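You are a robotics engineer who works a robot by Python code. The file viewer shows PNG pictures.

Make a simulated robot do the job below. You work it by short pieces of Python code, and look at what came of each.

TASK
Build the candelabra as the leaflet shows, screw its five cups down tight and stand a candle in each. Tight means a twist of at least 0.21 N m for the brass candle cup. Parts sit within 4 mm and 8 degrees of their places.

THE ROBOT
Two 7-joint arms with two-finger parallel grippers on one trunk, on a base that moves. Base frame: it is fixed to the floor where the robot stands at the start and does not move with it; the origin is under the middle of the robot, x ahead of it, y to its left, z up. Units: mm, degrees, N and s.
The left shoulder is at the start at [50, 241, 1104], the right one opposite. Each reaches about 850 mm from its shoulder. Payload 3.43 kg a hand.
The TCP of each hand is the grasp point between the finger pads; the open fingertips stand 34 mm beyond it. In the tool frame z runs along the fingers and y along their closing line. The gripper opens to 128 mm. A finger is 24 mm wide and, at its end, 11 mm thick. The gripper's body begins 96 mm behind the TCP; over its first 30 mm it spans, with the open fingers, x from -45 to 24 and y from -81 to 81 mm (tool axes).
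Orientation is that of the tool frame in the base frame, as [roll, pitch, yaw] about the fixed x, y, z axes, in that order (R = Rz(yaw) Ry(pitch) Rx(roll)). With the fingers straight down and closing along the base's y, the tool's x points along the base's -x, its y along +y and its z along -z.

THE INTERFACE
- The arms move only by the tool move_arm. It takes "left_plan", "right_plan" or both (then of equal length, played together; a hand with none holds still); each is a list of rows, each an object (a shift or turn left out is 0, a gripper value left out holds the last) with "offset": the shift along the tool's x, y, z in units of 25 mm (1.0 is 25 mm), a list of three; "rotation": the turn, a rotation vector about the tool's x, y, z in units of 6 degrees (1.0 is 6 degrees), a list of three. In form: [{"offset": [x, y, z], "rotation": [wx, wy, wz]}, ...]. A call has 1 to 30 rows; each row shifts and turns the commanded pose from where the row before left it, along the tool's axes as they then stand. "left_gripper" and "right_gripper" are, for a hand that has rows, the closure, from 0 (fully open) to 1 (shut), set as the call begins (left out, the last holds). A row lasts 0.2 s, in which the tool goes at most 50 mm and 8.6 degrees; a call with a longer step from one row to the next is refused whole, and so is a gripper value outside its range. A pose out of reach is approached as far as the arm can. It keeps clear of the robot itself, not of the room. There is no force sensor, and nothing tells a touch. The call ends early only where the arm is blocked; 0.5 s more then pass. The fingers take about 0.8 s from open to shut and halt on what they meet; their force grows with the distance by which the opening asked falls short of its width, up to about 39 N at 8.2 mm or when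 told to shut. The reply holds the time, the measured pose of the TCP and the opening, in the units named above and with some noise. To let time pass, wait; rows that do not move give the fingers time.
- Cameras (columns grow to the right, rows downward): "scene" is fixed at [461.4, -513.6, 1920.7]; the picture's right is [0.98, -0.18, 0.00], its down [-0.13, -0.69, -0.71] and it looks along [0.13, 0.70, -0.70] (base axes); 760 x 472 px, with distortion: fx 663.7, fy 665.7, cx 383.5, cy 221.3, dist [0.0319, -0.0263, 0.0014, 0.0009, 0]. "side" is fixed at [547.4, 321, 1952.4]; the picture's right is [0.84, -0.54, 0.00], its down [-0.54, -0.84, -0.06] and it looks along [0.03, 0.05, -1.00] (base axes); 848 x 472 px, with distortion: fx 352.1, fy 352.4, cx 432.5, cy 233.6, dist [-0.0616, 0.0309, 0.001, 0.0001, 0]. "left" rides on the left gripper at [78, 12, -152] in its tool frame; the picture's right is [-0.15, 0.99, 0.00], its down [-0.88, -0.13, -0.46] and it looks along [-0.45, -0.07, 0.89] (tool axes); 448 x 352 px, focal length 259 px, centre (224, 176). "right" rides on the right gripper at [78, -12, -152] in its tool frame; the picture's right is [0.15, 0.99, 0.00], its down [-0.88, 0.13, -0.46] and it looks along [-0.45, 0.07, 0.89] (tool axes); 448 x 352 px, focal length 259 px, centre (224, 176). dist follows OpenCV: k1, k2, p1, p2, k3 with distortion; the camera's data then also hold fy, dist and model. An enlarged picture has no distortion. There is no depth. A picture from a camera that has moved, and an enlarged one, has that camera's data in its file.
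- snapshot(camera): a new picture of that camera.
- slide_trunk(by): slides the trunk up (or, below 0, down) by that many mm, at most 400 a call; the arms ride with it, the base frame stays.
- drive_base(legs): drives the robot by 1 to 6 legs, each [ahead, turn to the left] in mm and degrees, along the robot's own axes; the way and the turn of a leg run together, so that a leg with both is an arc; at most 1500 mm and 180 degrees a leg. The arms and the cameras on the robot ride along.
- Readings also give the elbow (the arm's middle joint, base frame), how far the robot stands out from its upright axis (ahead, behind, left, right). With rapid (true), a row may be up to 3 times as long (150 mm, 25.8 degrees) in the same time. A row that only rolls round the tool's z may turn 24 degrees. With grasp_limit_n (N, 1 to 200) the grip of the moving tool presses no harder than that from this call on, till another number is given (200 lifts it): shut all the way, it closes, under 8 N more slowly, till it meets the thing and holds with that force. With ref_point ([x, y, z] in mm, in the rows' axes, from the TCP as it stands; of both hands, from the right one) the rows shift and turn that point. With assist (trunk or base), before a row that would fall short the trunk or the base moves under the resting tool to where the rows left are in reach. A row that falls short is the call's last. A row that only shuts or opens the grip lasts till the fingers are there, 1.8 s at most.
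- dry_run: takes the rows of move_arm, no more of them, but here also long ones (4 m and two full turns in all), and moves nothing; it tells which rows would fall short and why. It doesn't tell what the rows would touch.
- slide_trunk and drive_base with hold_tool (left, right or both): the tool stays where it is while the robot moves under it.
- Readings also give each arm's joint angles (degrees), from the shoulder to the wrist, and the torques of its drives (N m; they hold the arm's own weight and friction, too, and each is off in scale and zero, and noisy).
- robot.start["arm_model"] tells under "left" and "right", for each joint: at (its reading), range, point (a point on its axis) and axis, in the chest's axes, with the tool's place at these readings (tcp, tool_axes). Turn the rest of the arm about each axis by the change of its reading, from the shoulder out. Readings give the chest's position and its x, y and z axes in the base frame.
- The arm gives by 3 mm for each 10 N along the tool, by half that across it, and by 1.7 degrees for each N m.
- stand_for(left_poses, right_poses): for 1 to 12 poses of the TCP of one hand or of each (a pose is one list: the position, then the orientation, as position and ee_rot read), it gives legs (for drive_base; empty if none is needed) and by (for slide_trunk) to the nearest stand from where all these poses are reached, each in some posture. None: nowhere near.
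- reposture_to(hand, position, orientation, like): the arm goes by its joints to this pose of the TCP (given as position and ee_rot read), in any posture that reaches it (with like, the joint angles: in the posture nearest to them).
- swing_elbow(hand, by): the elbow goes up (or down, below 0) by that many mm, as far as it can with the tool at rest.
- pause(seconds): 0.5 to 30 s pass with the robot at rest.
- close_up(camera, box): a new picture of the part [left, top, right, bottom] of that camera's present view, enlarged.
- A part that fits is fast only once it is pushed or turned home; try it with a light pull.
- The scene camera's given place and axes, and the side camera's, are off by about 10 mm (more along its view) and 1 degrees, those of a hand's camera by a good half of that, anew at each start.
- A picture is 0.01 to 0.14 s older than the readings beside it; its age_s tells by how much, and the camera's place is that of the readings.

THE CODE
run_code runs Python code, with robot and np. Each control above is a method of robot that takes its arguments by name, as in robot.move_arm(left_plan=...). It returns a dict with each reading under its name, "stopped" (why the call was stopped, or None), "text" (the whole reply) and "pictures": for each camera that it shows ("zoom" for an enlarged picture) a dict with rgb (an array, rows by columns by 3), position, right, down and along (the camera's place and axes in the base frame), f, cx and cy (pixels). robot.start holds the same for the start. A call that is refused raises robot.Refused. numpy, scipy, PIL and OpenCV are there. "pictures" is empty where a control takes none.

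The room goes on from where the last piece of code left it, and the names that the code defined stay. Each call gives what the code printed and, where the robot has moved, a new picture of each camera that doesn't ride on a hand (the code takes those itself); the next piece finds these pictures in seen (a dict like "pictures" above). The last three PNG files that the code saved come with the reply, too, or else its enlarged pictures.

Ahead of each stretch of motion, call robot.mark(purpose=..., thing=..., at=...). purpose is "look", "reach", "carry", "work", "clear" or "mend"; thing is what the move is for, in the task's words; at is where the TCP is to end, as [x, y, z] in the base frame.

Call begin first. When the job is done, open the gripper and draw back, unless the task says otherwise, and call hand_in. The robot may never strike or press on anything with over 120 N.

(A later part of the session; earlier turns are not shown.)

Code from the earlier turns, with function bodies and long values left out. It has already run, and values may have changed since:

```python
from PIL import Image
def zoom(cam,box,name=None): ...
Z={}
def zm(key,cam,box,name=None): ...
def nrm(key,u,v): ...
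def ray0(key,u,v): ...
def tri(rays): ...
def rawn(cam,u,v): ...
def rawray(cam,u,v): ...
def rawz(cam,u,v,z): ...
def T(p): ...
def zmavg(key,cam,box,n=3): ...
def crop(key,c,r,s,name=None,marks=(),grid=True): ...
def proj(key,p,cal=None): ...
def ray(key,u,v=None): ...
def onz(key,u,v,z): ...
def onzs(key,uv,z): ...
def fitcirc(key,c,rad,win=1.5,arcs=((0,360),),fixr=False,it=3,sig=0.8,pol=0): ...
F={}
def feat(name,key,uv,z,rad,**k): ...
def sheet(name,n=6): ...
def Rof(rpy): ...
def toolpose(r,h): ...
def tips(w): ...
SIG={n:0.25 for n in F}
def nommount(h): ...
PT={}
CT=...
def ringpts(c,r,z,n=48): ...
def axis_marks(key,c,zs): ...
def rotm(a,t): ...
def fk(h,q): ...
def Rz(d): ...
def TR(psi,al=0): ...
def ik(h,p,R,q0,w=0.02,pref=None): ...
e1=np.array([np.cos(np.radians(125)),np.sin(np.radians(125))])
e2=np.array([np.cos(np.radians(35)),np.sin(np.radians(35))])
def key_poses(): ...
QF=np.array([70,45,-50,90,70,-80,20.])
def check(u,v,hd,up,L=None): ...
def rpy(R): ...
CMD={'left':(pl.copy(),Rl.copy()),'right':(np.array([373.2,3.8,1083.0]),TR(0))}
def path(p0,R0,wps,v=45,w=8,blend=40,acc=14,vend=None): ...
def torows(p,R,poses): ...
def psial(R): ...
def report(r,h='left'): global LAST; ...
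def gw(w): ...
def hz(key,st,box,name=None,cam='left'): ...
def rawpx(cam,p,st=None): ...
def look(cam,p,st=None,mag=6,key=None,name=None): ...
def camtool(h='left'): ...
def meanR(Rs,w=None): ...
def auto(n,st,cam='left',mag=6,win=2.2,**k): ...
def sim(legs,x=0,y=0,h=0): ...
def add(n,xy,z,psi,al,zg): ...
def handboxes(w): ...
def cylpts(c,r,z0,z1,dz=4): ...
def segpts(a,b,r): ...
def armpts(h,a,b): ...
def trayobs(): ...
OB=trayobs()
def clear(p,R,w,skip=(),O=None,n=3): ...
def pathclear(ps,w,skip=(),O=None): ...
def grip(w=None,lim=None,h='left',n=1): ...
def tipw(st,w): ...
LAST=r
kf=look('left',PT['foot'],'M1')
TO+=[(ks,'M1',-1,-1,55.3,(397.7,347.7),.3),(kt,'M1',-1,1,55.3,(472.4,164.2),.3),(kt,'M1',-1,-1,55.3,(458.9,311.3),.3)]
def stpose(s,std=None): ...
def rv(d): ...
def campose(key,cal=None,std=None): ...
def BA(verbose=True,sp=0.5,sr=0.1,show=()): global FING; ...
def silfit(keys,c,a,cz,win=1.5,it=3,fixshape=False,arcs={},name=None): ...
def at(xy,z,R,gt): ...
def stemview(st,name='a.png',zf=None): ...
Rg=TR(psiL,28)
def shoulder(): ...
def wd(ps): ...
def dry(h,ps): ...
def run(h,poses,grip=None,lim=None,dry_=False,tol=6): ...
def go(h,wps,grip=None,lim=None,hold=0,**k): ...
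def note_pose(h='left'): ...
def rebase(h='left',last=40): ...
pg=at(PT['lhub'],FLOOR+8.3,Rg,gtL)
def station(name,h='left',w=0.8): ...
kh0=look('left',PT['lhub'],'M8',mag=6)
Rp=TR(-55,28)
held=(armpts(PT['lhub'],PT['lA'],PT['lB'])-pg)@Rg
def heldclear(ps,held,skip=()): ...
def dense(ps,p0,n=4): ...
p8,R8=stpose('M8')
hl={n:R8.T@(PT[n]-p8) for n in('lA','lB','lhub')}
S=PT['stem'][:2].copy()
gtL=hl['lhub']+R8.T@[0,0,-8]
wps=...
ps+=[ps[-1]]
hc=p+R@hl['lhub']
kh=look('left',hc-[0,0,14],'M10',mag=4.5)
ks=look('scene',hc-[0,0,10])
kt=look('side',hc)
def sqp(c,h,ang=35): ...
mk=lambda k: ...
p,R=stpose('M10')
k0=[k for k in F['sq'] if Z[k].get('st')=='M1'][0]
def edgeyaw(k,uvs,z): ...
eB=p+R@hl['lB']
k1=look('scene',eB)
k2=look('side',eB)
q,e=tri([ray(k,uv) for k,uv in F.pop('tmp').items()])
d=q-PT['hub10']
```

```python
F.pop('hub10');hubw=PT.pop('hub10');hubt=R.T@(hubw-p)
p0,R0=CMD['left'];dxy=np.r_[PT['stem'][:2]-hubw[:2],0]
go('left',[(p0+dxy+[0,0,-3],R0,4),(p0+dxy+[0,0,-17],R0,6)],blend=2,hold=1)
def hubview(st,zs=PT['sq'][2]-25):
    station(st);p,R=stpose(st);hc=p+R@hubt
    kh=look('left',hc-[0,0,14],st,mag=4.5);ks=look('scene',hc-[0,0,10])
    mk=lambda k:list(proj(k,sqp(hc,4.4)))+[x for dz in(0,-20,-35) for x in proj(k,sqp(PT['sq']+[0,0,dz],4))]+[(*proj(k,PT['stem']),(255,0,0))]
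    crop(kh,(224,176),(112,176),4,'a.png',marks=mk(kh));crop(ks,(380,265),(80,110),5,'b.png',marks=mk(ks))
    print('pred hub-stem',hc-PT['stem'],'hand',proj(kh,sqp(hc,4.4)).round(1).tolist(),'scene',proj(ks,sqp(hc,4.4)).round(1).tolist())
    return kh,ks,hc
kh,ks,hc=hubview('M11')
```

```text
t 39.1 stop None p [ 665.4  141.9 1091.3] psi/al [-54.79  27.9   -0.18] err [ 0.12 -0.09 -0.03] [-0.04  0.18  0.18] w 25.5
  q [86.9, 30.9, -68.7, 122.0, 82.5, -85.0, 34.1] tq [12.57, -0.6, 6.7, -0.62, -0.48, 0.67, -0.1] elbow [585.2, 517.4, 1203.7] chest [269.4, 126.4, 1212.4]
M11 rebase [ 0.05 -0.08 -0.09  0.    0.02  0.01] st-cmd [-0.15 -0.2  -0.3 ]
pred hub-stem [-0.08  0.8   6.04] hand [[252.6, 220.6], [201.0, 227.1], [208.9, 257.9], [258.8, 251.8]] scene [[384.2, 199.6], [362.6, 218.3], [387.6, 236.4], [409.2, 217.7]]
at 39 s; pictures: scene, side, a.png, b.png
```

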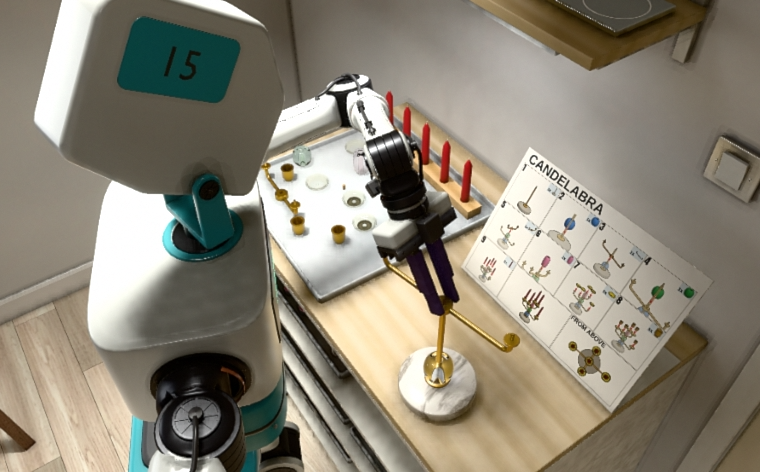

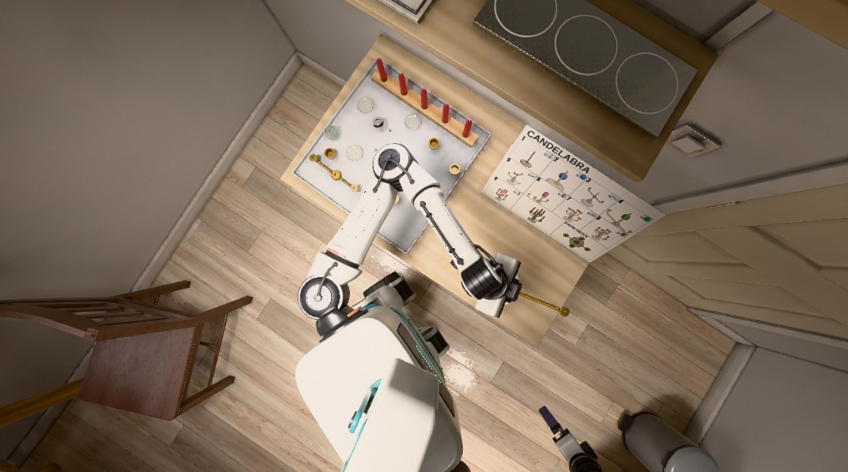

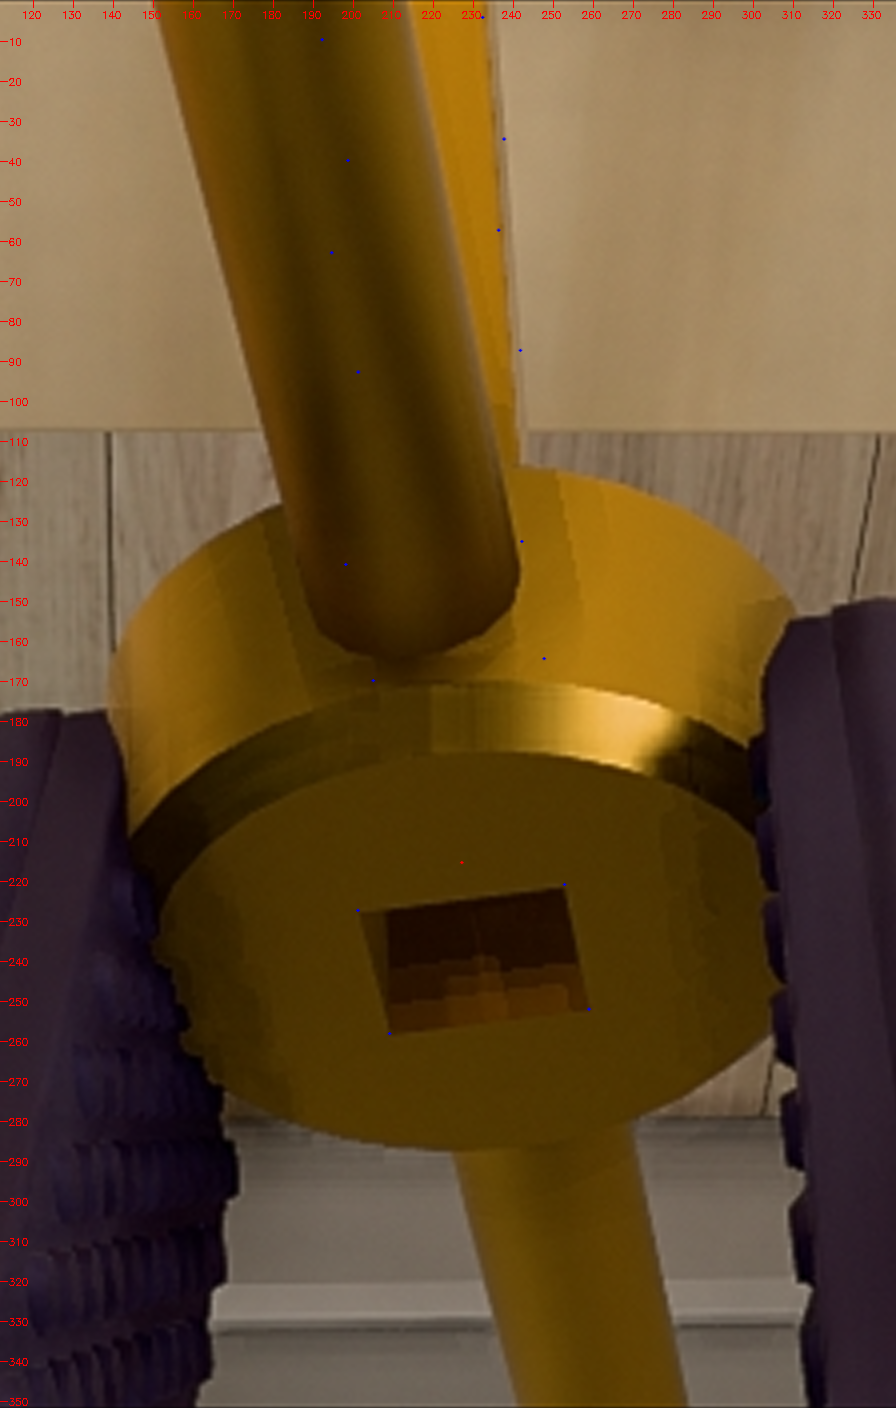

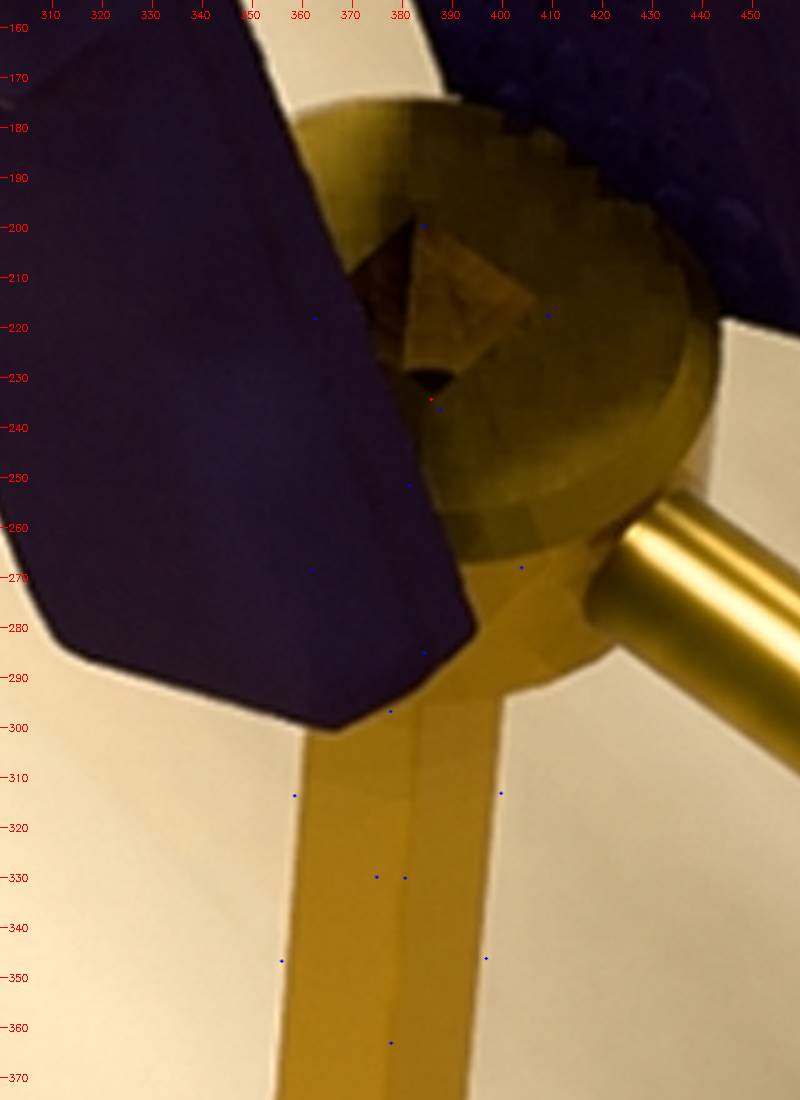

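```python
E1=np.r_[e1,0];E2=np.r_[e2,0]
p0,R0=CMD['left'];go('left',[(p0-1.15*E1-0.35*E2+[0,0,-3.5],R0,3)],hold=1)
kh,ks,hc=hubview('M12')
```

```text
t 39.8 stop None p [ 665.5  140.8 1087.9] psi/al [-54.79  27.9   -0.18] err [-0.2   0.03  0.15] [-0.05  0.16  0.17] w 25.5
  q [86.5, 30.8, -69.0, 122.3, 82.0, -84.8, 34.4] tq [12.58, -0.18, 6.75, -0.6, -0.48, 0.69, -0.08] elbow [585.6, 517.0, 1202.9] chest [269.4, 126.3, 1212.3]
M12 rebase [-0.06  0.01 -0.01 -0.01  0.01  0.01] st-cmd [-0.81 -0.01 -0.14]
pred hub-stem [-0.44 -0.13  2.69] hand [[252.7, 220.6], [201.0, 227.1], [208.9, 257.9], [258.8, 251.8]] scene [[383.1, 198.5], [361.5, 217.1], [386.4, 235.3], [408.1, 216.5]]
at 40 s; pictures: scene, side, a.png, b.png
```

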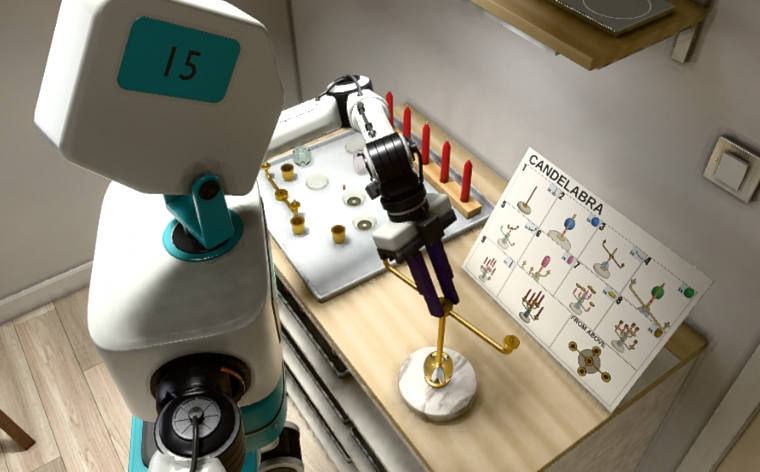

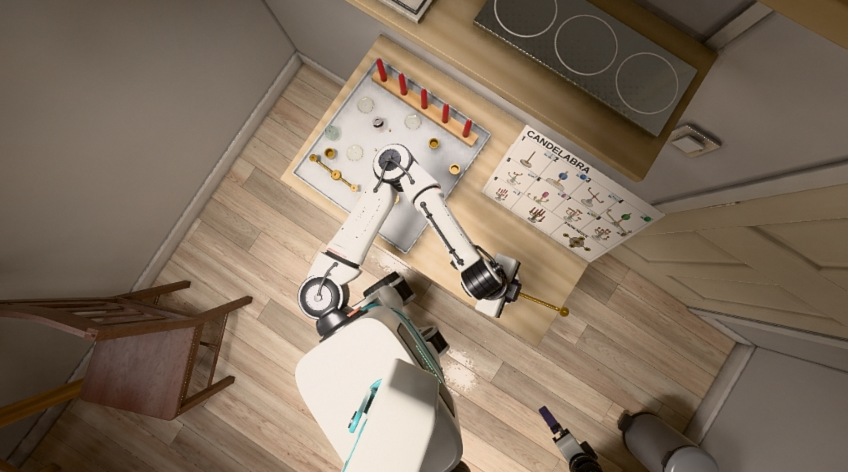

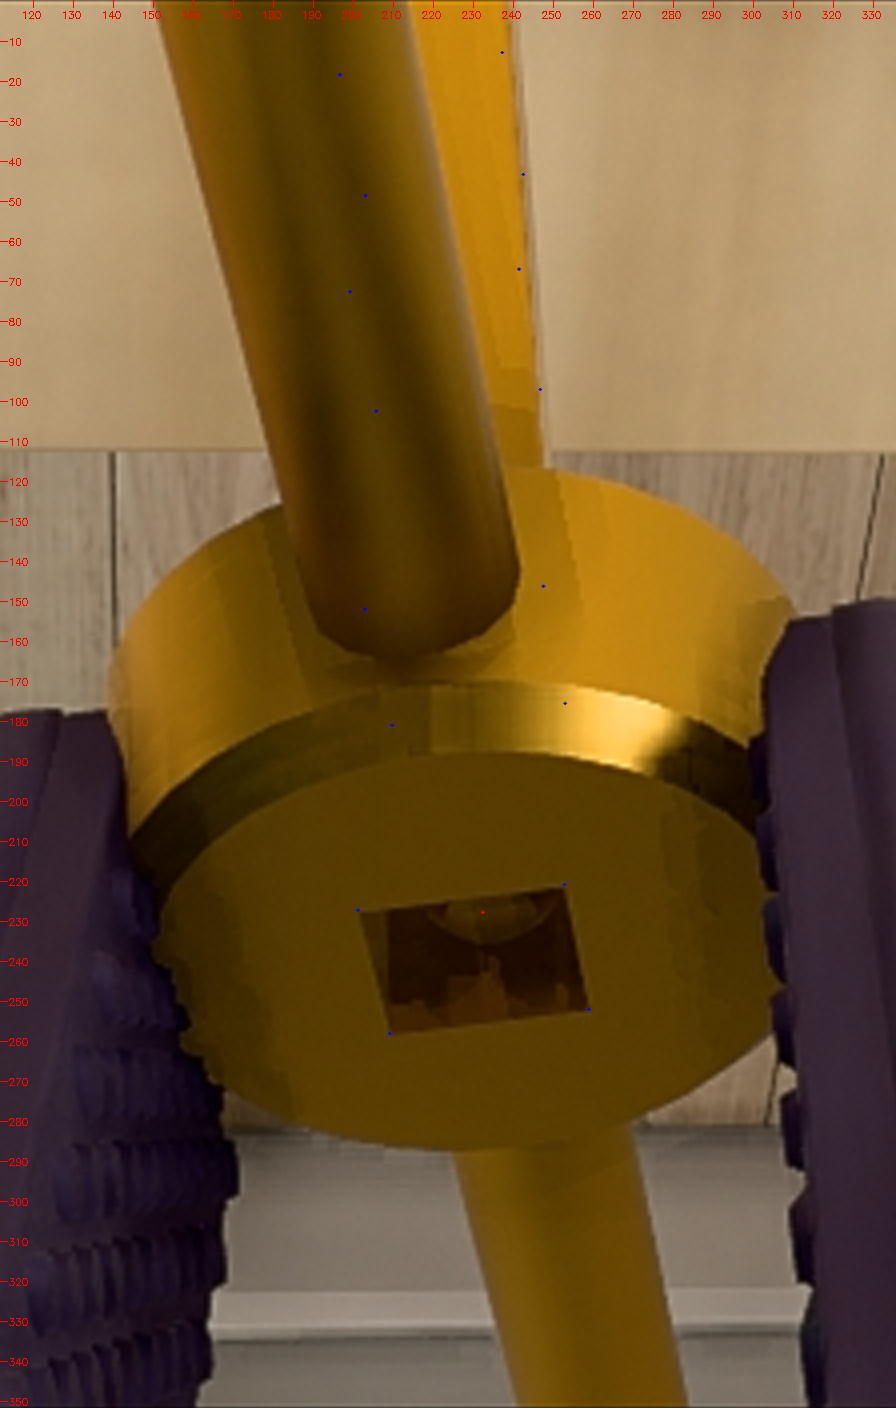

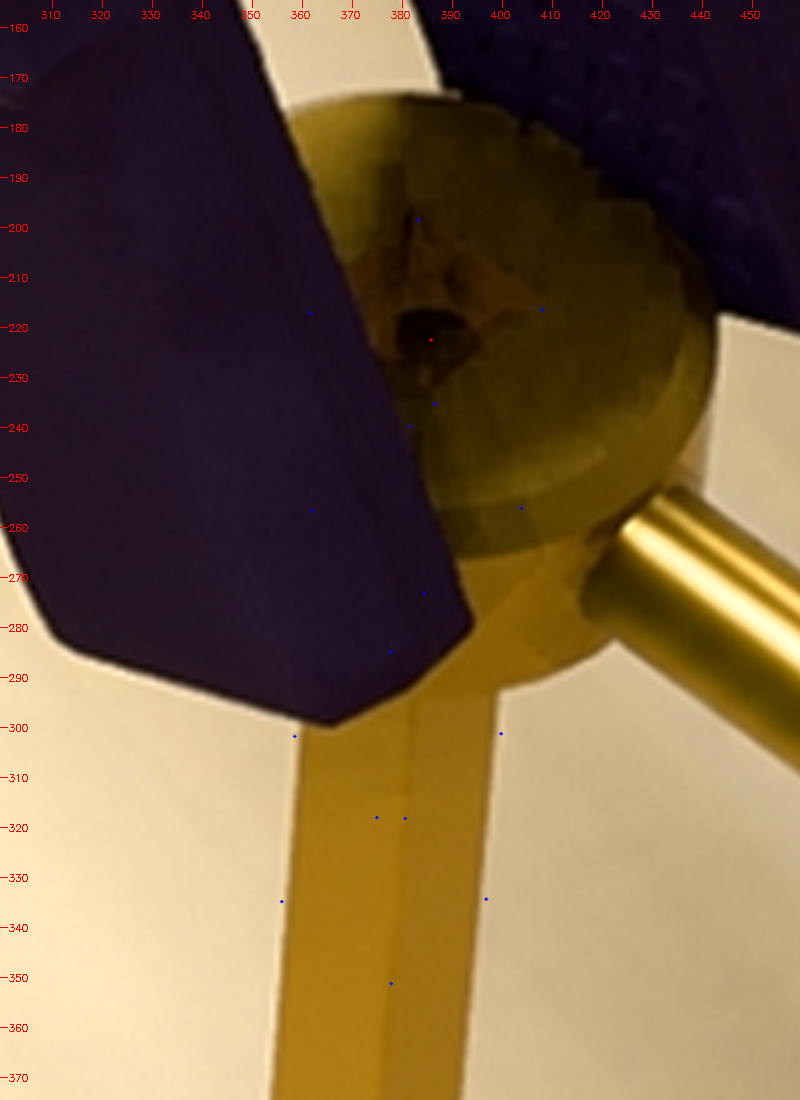

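```python
p0,R0=CMD['left'];go('left',[(p0+0.25*E2+[0,0,-7],R0,2.5)],hold=1)
kh,ks,hc=hubview('M13')
```

```text
t 40.7 stop None p [ 665.5  142.4 1080.9] psi/al [-54.75  28.    -0.09] err [-0.35  1.47  0.16] [-0.07  0.02  0.21] w 25.5
  q [85.7, 31.0, -69.5, 122.7, 80.8, -84.2, 34.4] tq [12.33, -0.45, 6.29, 0.23, -0.12, 0.49, -0.06] elbow [583.5, 519.2, 1197.1] chest [269.5, 126.4, 1212.4]
M13 rebase [-0.06  0.05  0.11 -0.02 -0.    0.01] st-cmd [-0.49  0.18  0.31]
pred hub-stem [ 0.07  0.23 -3.73] hand [[252.7, 220.7], [201.0, 227.1], [208.9, 257.9], [258.7, 251.8]] scene [[383.4, 197.3], [361.9, 215.9], [386.7, 234.1], [408.2, 215.4]]
at 41 s; pictures: scene, side, a.png, b.png
```

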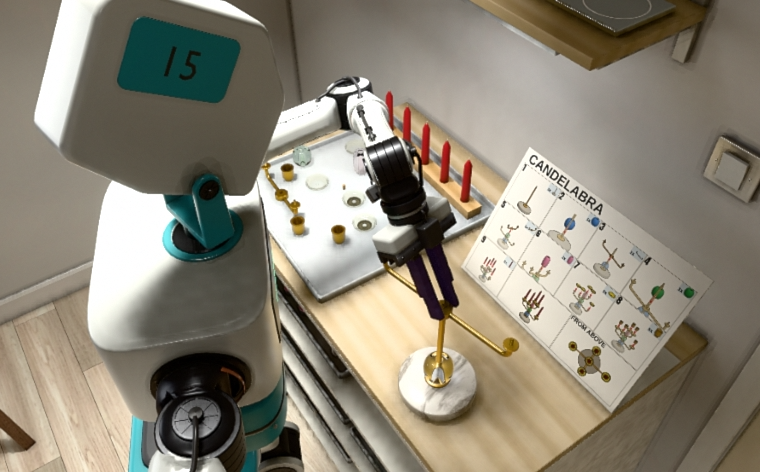

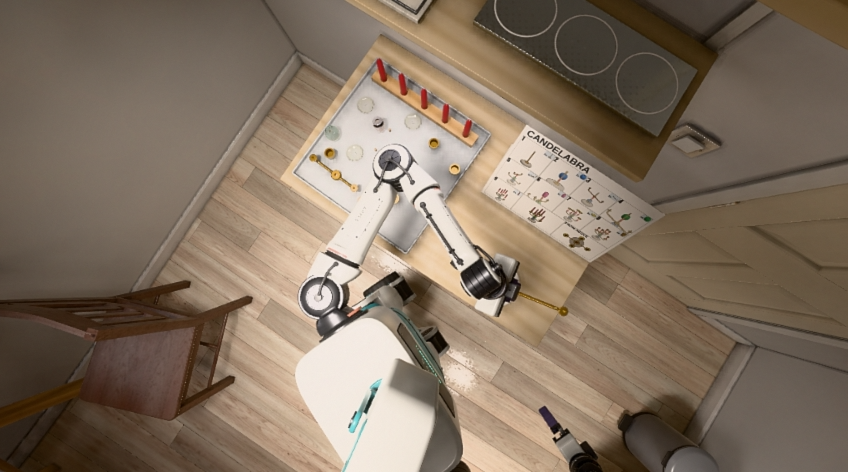

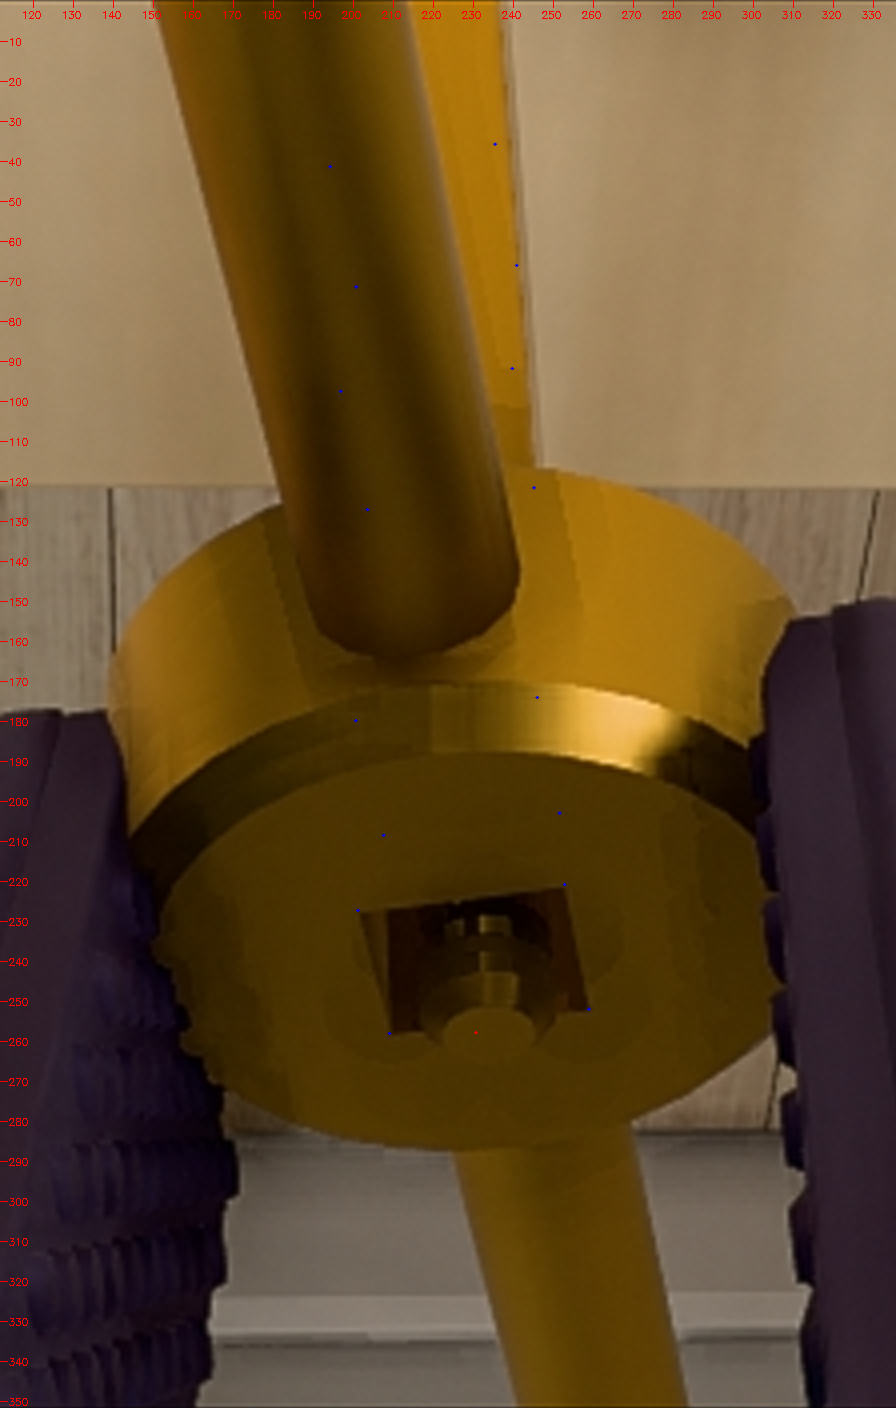

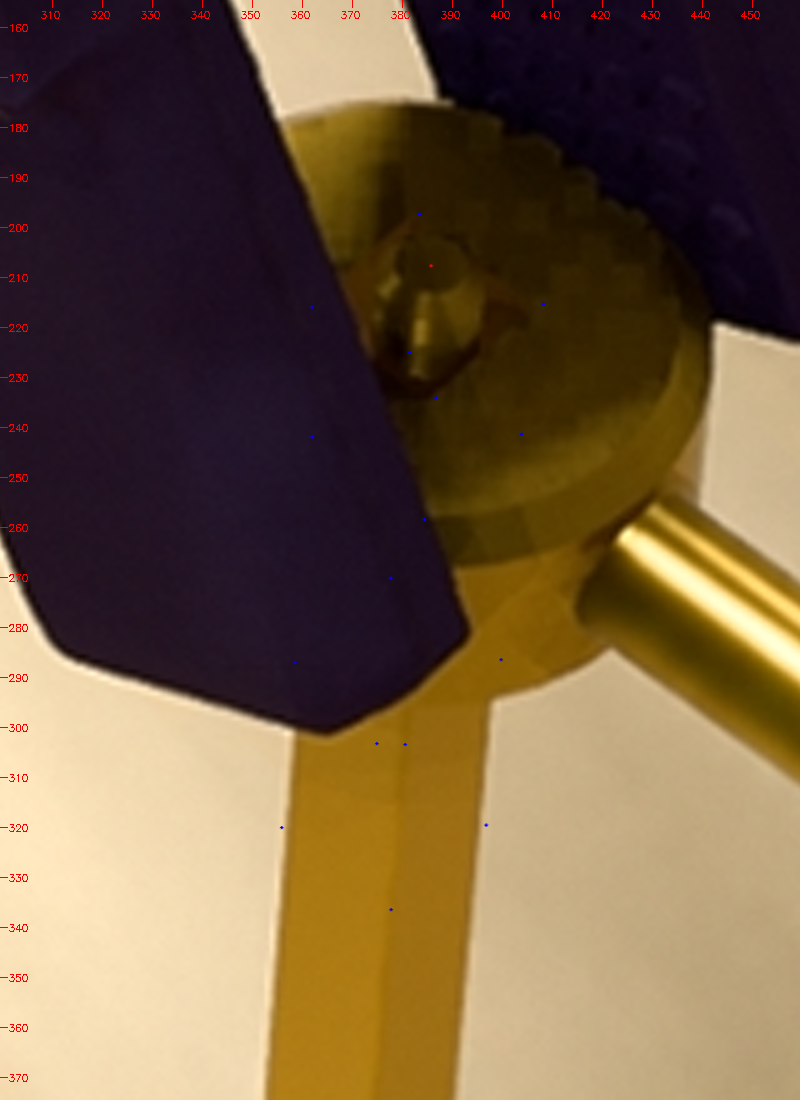

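```python
p0,R0=CMD['left'];q0=p0-0.3*E1+0.35*E2
ps=path(p0,R0,[(q0+[0,0,-6],R0,5),(q0+[0,0,-120],R0,15),(q0+[0,0,-131],R0,5)],blend=4);ps+=[ps[-1]]
print(len(ps),pathclear(ps,26))
run('left',ps)
station('M14');p,R=stpose('M14');hc=p+R@hubt;print(hc)
kh=look('left',hc-[0,0,10],'M14',mag=3.5);ks=look('scene',hc-[0,0,10],mag=5)
zm('stemS2','scene',[380,295,507,374])
crop(kh,(224,176),(224,176),2,'a.png',marks=list(proj(kh,sqp(hc,4.4))))
Image.fromarray(np.hstack([Z[ks]['rgb'],crop('stemS2',(380,90),(47.3,47.3),5,marks=[proj('stemS2',PT['stem'])])[:473]])).save('b.png')
```

```text
13 [(6.0, 'stem', 'fing'), (6.5, 'blue', 'fing'), (56.2, 'base', 'fing'), (218.6, 'leaflet', 'fing')]
t 43.6 stop None p [666.1 141.8 949.5] psi/al [-54.84  27.9   -0.27] err [-0.15  0.87 -0.35] [-0.08  0.22  0.11] w 25.5
  q [71.6, 33.7, -81.7, 123.5, 61.3, -72.8, 33.3] tq [12.4, -1.16, 6.92, 1.72, -0.53, 0.56, -0.04] elbow [565.4, 527.0, 1129.6] chest [269.3, 126.3, 1211.7]
M14 rebase [-0.05  0.06  0.01 -0.    0.02  0.  ] st-cmd [-0.24  0.3  -0.  ]
[672.04 132.34 926.7 ]
at 44 s; pictures: scene, side, a.png, b.png
```

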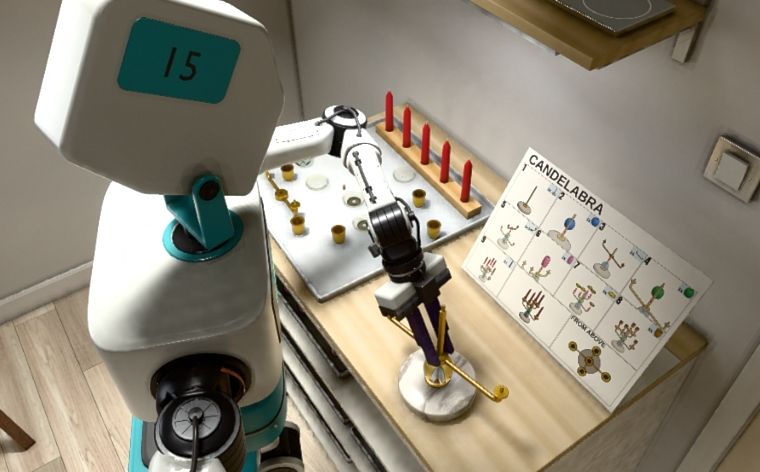

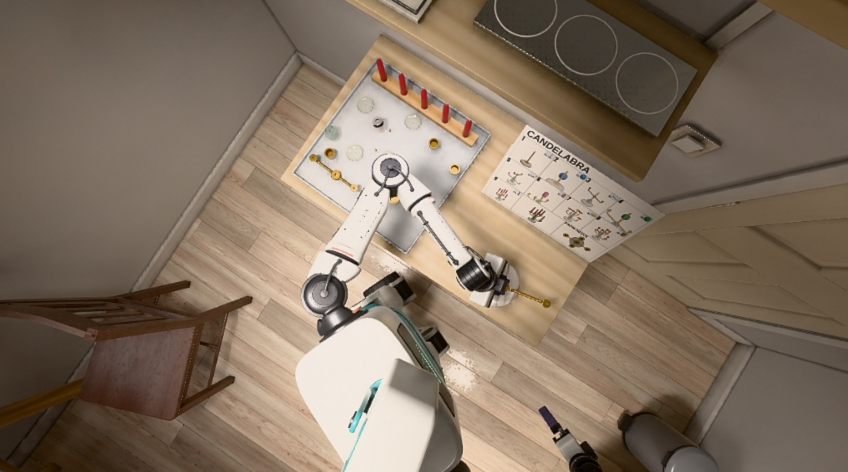

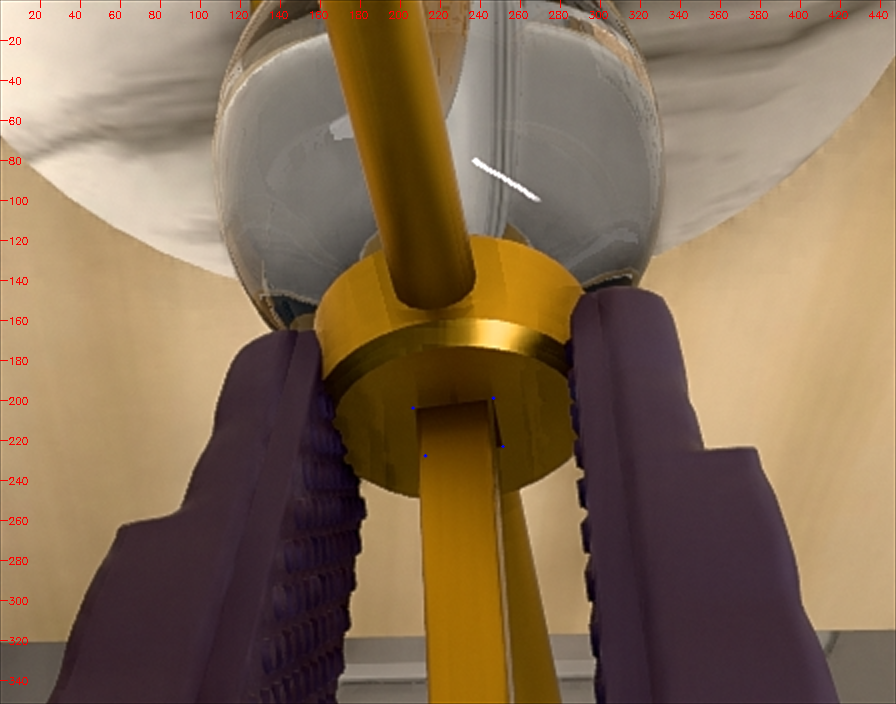

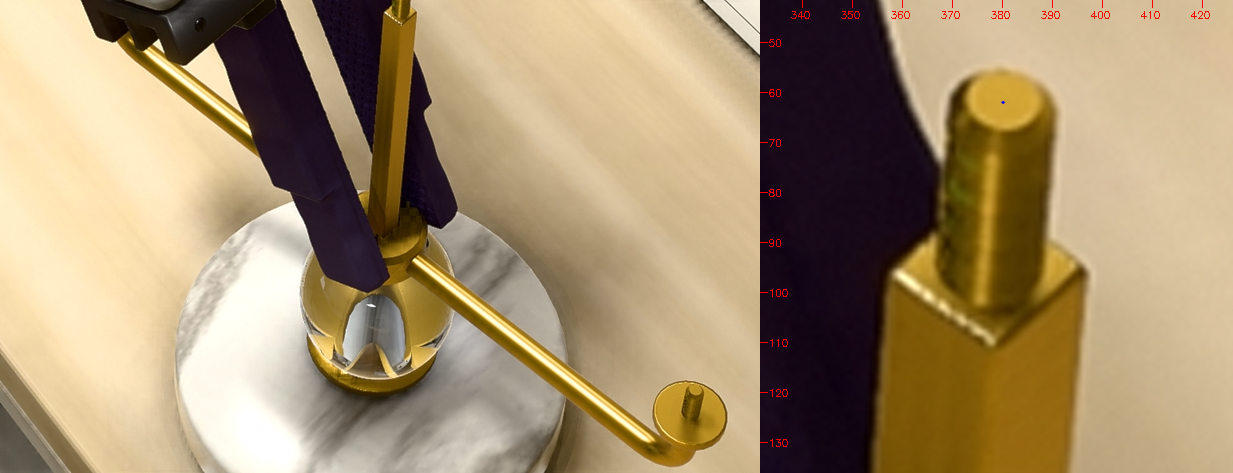

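```python
FLOOR=PT['lhub'][2]-16
for n,v in CT.items(): PT[n]=tri([ray(*a) for a in v])[0]
_o=trayobs();_o.pop('blue');_o.pop('long');OB.update(_o)
S=PT['stem'][:2].copy()
OB['long']=armpts(np.r_[S,926],S+130*e1,S-130*e1)
rim=[onz('L1f',*np.array(uv)/2,FLOOR+12) for uv in((363,325),(822,74),(497,515),(893,410))]
OB['rim']=np.vstack([segpts(rim[0],rim[1],2),segpts(rim[0],rim[0]+(rim[2]-rim[0])*1.8,2),segpts(rim[1],rim[1]+(rim[3]-rim[1])*1.3,2)])
kt=look('side',PT['green']);ks=look('scene',PT['green'])
res=silfit([kt,'s1'],np.r_[PT['green'][:2],FLOOR+22],24,27,win=2,it=4,name='a.png');print(res,PT['green'])
gG=res[0];gG_shape=res[1:3]
crop(kt,(424,236),(200,150),2,'b.png',marks=proj(kt,OB['rim'][::3]))
def ikw(p,R,q0=None):
    c=np.array(LAST['chest position']);Rc=np.array(LAST['chest axes']).T
    q,e=ik('left',Rc.T@(p-c),Rc.T@R,QF if q0 is None else q0);return q.round(0),round(e,1)
for psi in (24,45,60,75,90,105,114):
    R=TR(psi,22);p=gG-24*R[:,2];print(psi,clear(p,R,64,['green']),ikw(p,R))
```

```text
(array([488.46, 822.64, 847.78]), np.float64(24.15133375633228), np.float64(28.533874553602004), np.float64(0.21083357595399793)) [488.72 823.11 866.6 ]
24 [(0.2, 'rim', 'fing'), (22.3, 'cup1', 'fing'), (24.1, 'd1', 'fing')] (array([ 56., 117., -99.,  95., 109., -28.,  -8.]), np.float64(0.0))
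45 [(0.0, 'rim', 'fing'), (26.7, 'd1', 'fing'), (34.5, 'cup1', 'fing')] (array([ 28., 116., -82., 101.,  91., -19.,  39.]), np.float64(0.0))
60 [(0.0, 'rim', 'fing'), (32.3, 'd1', 'fing'), (37.0, 'cup1', 'fing')] (array([ 25., 115., -77., 103.,  76., -26.,  70.]), np.float64(0.0))
75 [(0.2, 'rim', 'fing'), (27.7, 'cup1', 'fing'), (39.1, 'short', 'fing')] (array([ 28., 113., -75., 104.,  72., -37.,  87.]), np.float64(0.0))
90 [(3.6, 'rim', 'fing'), (19.1, 'cup1', 'fing'), (36.3, 'short', 'fing')] (array([ 28., 110., -71., 102.,  72., -47., 101.]), np.float64(0.0))
105 [(8.2, 'cup1', 'fing'), (10.0, 'rim', 'fing'), (39.8, 'short', 'fing')] (array([ 26., 106., -65.,  98.,  75., -56., 112.]), np.float64(0.0))
114 [(3.1, 'cup1', 'fing'), (12.2, 'rim', 'fing'), (41.6, 'short', 'fing')] (array([ 25., 104., -63.,  95.,  77., -61., 118.]), np.float64(0.0))
at 44 s; pictures: a.png, b.png
```

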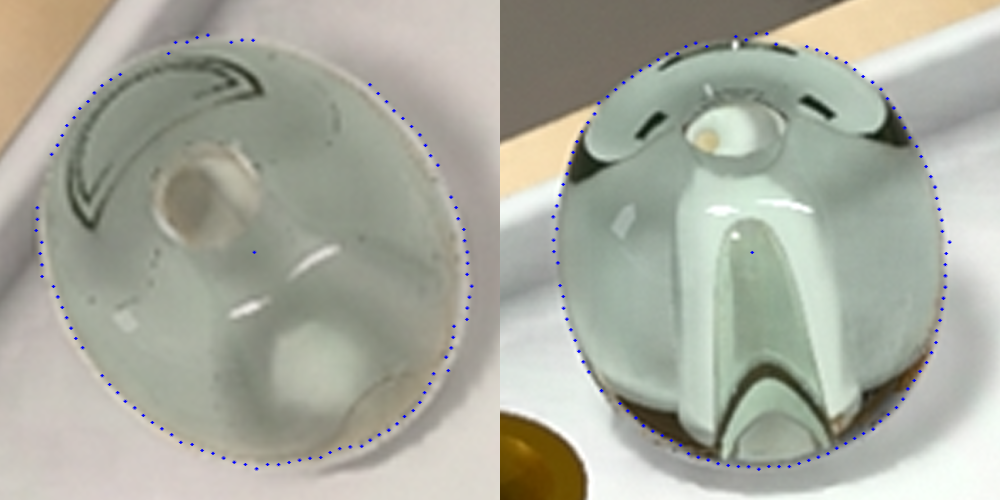

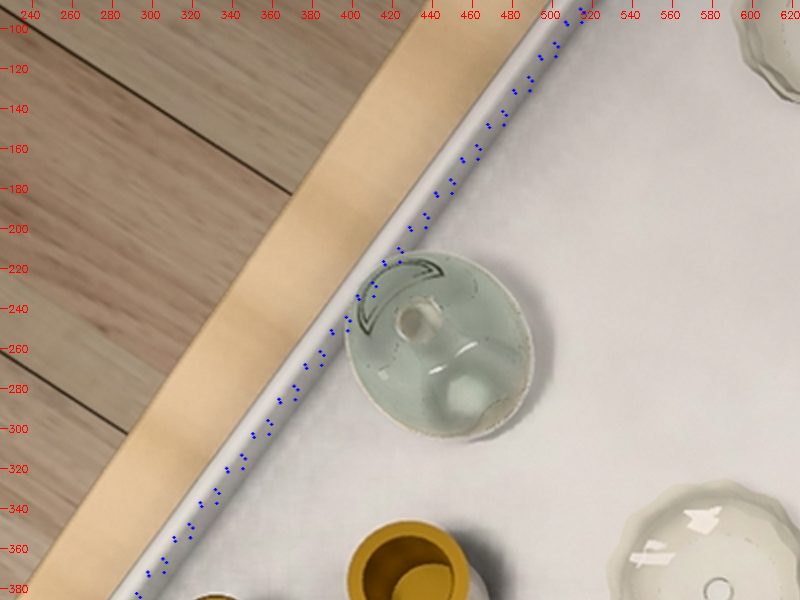

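```python
def plane(k,a,b):
    o,d1=ray(k,a);_,d2=ray(k,b);n=np.cross(d1,d2);return n/np.linalg.norm(n),o
n1,o1=plane('s1',(0,207),(585,0))
rl=[]
for uv in((277,385),(501,87)):
    o,d=ray(kt,uv);rl.append(o+d*((o1-o)@n1)/(d@n1))
print([T(x) for x in rl],T(gG))
```

```text
[array([674.87, 594.85, 832.07]), array([884.13, 590.21, 822.18])] [782.06 551.1  847.78]
at 44 s; pictures: none, as the robot has not moved
```

```python
Rg=TR(97,22);gtG=np.array([0,0,24.]);pg=gG-Rg@gtG
p0,R0=CMD['left']
wps=[(p0-75*R0[:,2],R0),(np.array([690,340,1030.]),TR(-15,24)),(np.array([620,620,1000.]),TR(45,22)),(pg-60*Rg[:,2],Rg)]
ps=path(p0,R0,wps,blend=70);print(len(ps),wd(ps),pathclear(dense(ps,CMD['left']),62),clear(pg,Rg,62),dry('left',ps))
```

```text
24 (266, 391) [(9.1, 'blue', 'fing'), (11.1, 'stem', 'box'), (14.2, 'long', 'fing'), (27.4, 'green', 'fing')] [(6.1, 'rim', 'fing'), (6.9, 'green', 'fing'), (14.3, 'cup1', 'fing')] every row is in reach
at 44 s; pictures: scene, side
```

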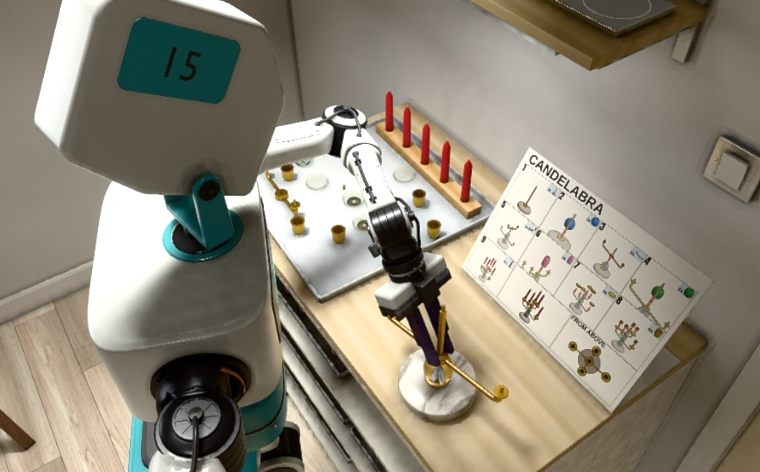

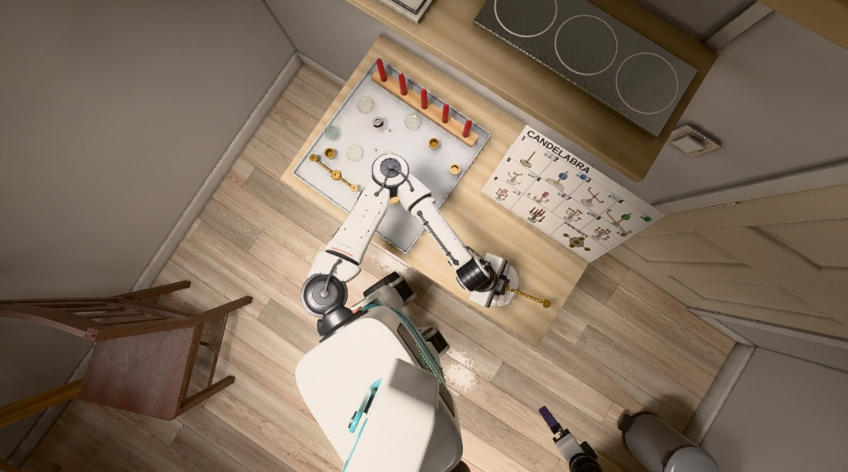

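```python
robot.mark(purpose='clear',thing='long arm',at=(p0-75*R0[:,2]).tolist())
grip(62)
robot.mark(purpose='reach',thing='green bead',at=pg.tolist())
run('left',ps)
station('M15')
kh=look('left',gG,'M15',mag=3.6);kt=look('side',gG)
Image.fromarray(np.hstack([crop(kh,(224,176),(175,175),2,marks=list(proj(kh,ringpts(gG,24.1,gG[2])))),crop(kt,(424,236),(175,175),2,marks=list(proj(kt,ringpts(gG,24.1,gG[2]))))])).save('a.png')
for n in ('cup1','shub','sA'): auto(n,'M15')
# the mounted long arm
for n,xy in (('LL',S+130*e1),('LR',S-130*e1)):
    g_=np.r_[xy,952.];k1=look('scene',g_);k2=look('side',g_)
    feat(n,k1,proj(k1,g_),952,11.8,win=3,it=5);feat(n,k2,proj(k2,g_),952,11.8,win=3,it=5);print(tri([ray(k,uv) for k,uv in F[n].items()]))
sheet('b.png',4)
```

```text
t 44.4 stop None p [666.2 141.6 949.6] psi/al [-54.84  27.9   -0.27] err [ 0.    0.61 -0.26] [-0.07  0.2   0.1 ] w 61.6
  q [71.6, 33.6, -81.7, 123.5, 61.2, -72.9, 33.3] tq [11.43, -0.05, 5.89, 1.82, -0.27, 0.37, -0.12] elbow [568.9, 527.1, 1129.7] chest [269.2, 126.4, 1211.7]
t 49.7 stop None p [491.5 792.3 926. ] psi/al [96.96 22.2  -0.09] err [-0.8   0.89  0.34] [ 0.21 -0.07 -0.04] w 61.6
  q [68.2, 111.0, -88.3, 108.3, 68.2, -72.4, 100.6] tq [1.85, 3.71, 6.13, -0.48, -0.29, -0.22, -0.13] elbow [225.1, 663.4, 1247.3] chest [268.8, 126.6, 1213.1]
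M15 rebase [ 0.07  0.15  0.16  0.02 -0.01 -0.01] st-cmd [-0.16  0.6   0.11]
cup1 le68 [214.62 194.08] r 12.32 e 0.04
shub le69 [220.22 -83.74] r 15.01 e 0.20
sA le70 [213.26 190.69] r 11.65 e 0.13
LL sc71 [381.78 242.65] r 11.88 e 0.09
LL si72 [423.55 241.19] r 12.12 e 0.05
(array([596.21, 238.65, 951.41]), [np.float64(0.1472308856793182), np.float64(0.14723088567935422)])
LR sc73 [384.   236.64] r 11.87 e 0.06
LR si74 [421.27 235.16] r 11.46 e 0.10
(array([746.61,  26.32, 951.61]), [np.float64(0.19955005320830965), np.float64(0.19955005320822156)])
at 50 s; pictures: scene, side, a.png, b.png
```

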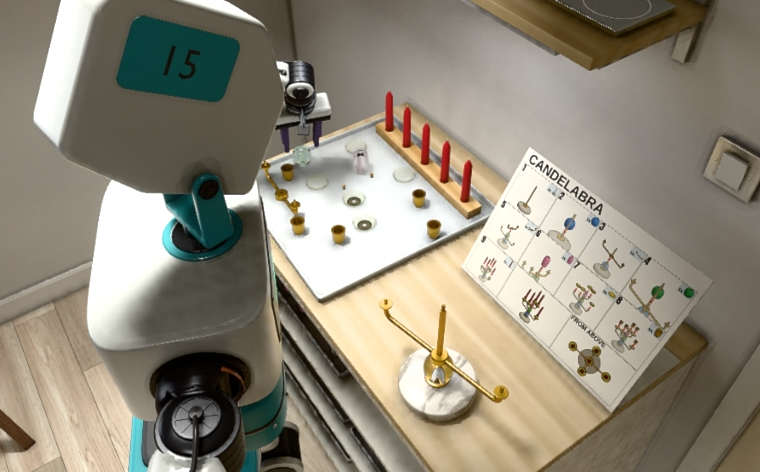

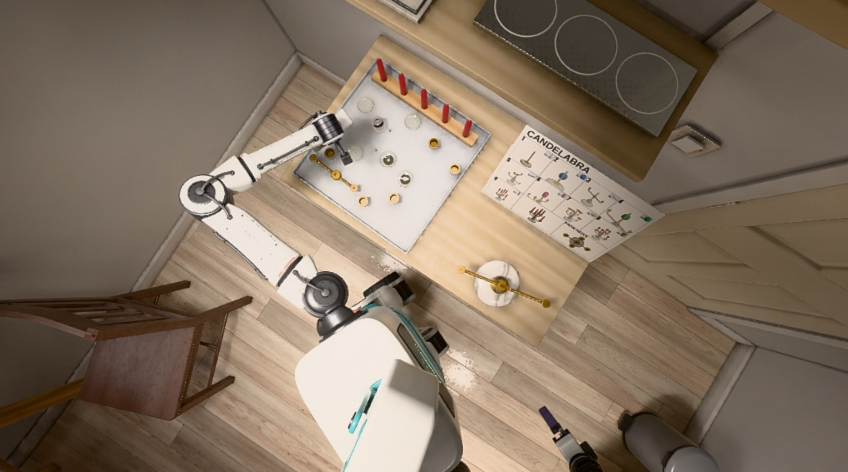

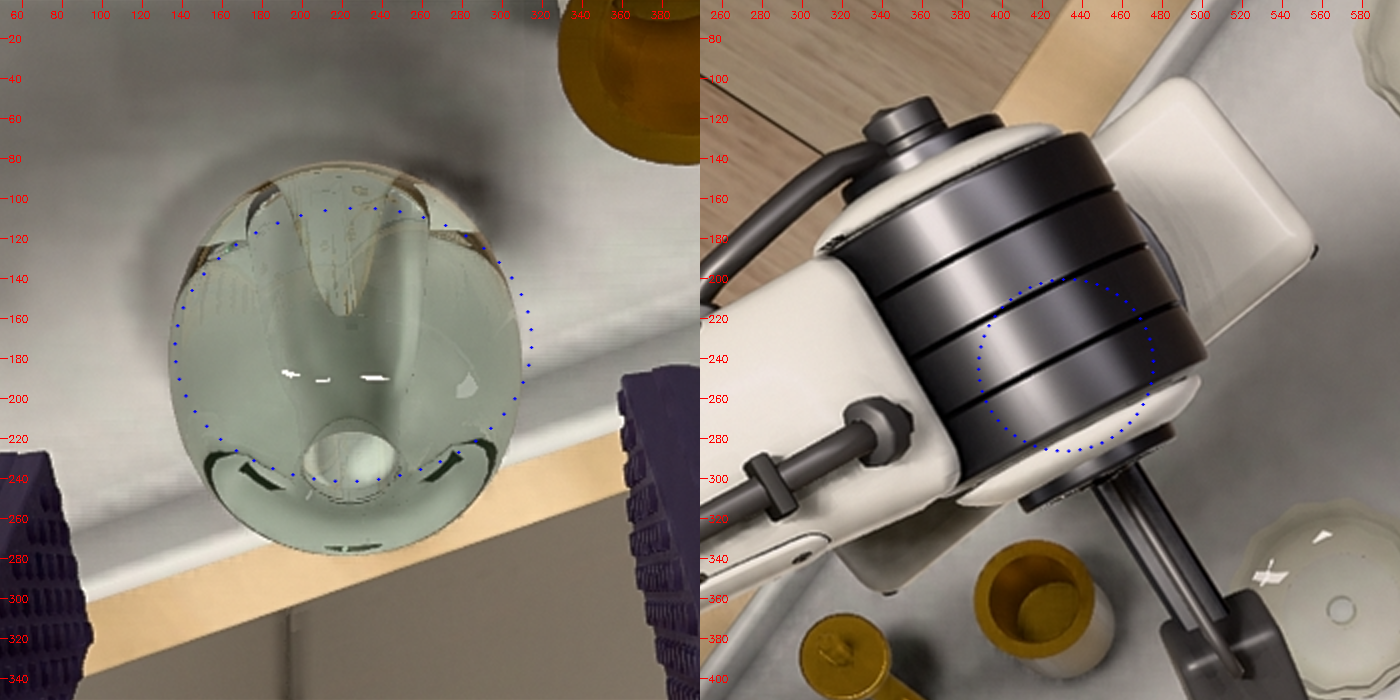

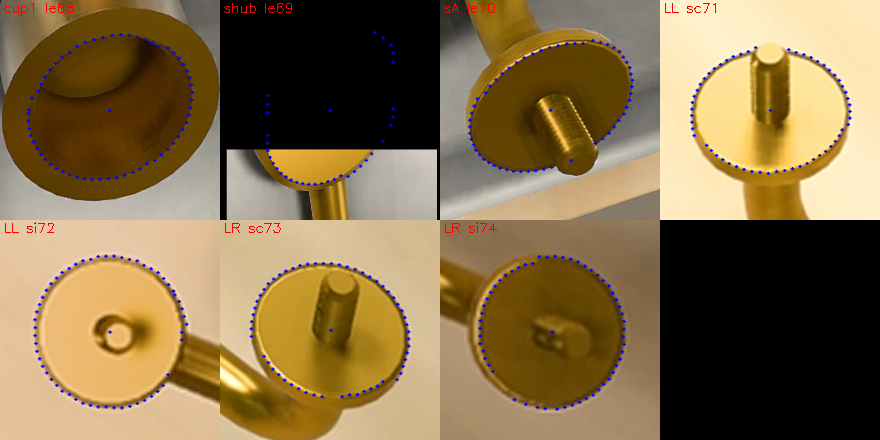

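```python
F['shub'].pop(list(F['shub'])[-1]);FL={n:F.pop(n) for n in('LL','LR')}
BA(show=('stem','shub','cup1'))
kt0=[k for k in Z if k.startswith('si') and Z[k]['cam']=='side' and k not in(kt,)]
res=silfit([kh,'t1','s1'],gG,24.1,28.5,win=2,it=4,name='a.png');print(res);gG=res[0];gG_shape=res[1:3]
pg=gG-Rg@gtG
go('left',[(pg,Rg,18)])
grip(lim=15)
station('M16');p,R=stpose('M16')
kh0=look('left',p+R@gtG,'M16',mag=3.6);ks=look('scene',gG)
res=silfit([kh0,ks],p+R@gtG,*gG_shape,win=2,it=4,name='b.png',fixshape=True);print(res,R.T@(res[0]-p))
```

```text
cost 49.6 130
scene [ 1.42  3.85 15.53  0.14 -0.46  0.44] [1.21 1.29 1.73 0.05 0.05 0.06]
side [ 4.96  0.12 -0.48 -0.21 -0.06 -0.15] [1.53 1.46 1.15 0.08 0.08 0.06]
left [ 2.91 -2.29 -5.68  0.1  -0.5  -0.43] [0.42 0.42 0.53 0.09 0.1  0.06]
fing [11.66  0.76 33.95]
L0 [ 0.01  0.05 -0.01  0.07  0.03 -0.02]; L1 [ 0.2  -0.03  0.06 -0.02 -0.03  0.04]; L2 [ 0.03  0.46 -0.06 -0.04 -0.05 -0.07]; L3 [-0.19  0.04 -0.19 -0.03  0.02  0.03]; L5 [ 0.03 -0.24  0.19 -0.   -0.01 -0.01]; M1 [ 0.25  0.38  0.37 -0.01 -0.02 -0.01]; M10 [-0.32  0.03 -0.43  0.01  0.01 -0.01]; M15 [-0.11 -0.44 -0.24 -0.01 -0.    0.01]; M6 [-0.23 -0.01 -0.22  0.    0.01 -0.01]; M7 [ 0.42 -0.    0.52  0.   -0.01 -0.  ]; PRE [-0.07  0.22  0.03  0.    0.   -0.05]; R0 [-0.09 -0.21  0.07 -0.    0.    0.  ]; 
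stem [ 671.31  132.04 1061.64] [0.43 0.39 0.66]
shub [427.42 702.95 841.06] [0.49 0.57 0.7 ]
cup1 [449.15 767.43 861.01] [0.5  0.58 0.63]
big: [('d1', 't1', [-0.12, 0.75]), ('d3', 'L0a', [-0.13, -0.69]), ('d4', 's3', [0.01, 0.91]), ('tip', 'gT2', [-0.14, -0.94])]
(array([489.54, 822.3 , 848.67]), np.float64(24.209308392058528), np.float64(28.59933848844124), np.float64(0.20757031405833853))
t 51.0 stop None p [490.  813.3 870.8] psi/al [96.86 22.2  -0.09] err [-0.63 -0.08 -0.13] [ 0.21 -0.07 -0.14] w 61.6
  q [64.9, 106.2, -95.3, 100.7, 66.3, -62.0, 101.9] tq [2.45, 4.82, 5.6, -0.54, -0.46, -0.08, -0.04] elbow [244.1, 669.4, 1238.9] chest [268.8, 126.8, 1213.1]
t 52.6 stop None p [489.8 813.4 871. ] psi/al [96.86 22.3  -0.09] err [-0.83  0.02  0.07] [ 0.31 -0.06 -0.14] w 45.7
  q [64.9, 106.2, -95.2, 100.7, 66.3, -62.1, 101.9] tq [2.68, 5.29, 5.7, -0.32, -0.32, -0.05, -0.15] elbow [244.1, 669.4, 1238.9] chest [268.8, 126.7, 1213.1]
M16 rebase [-0.06  0.04  0.16  0.02 -0.   -0.  ] st-cmd [-0.49  0.05  0.15]
(array([489.37, 821.93, 848.38]), np.float64(24.209308392058528), np.float64(28.59933848844124), np.float64(0.2164800380788211)) [ 0.8  -0.28 24.37]
at 53 s; pictures: scene, side, a.png, b.png
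```

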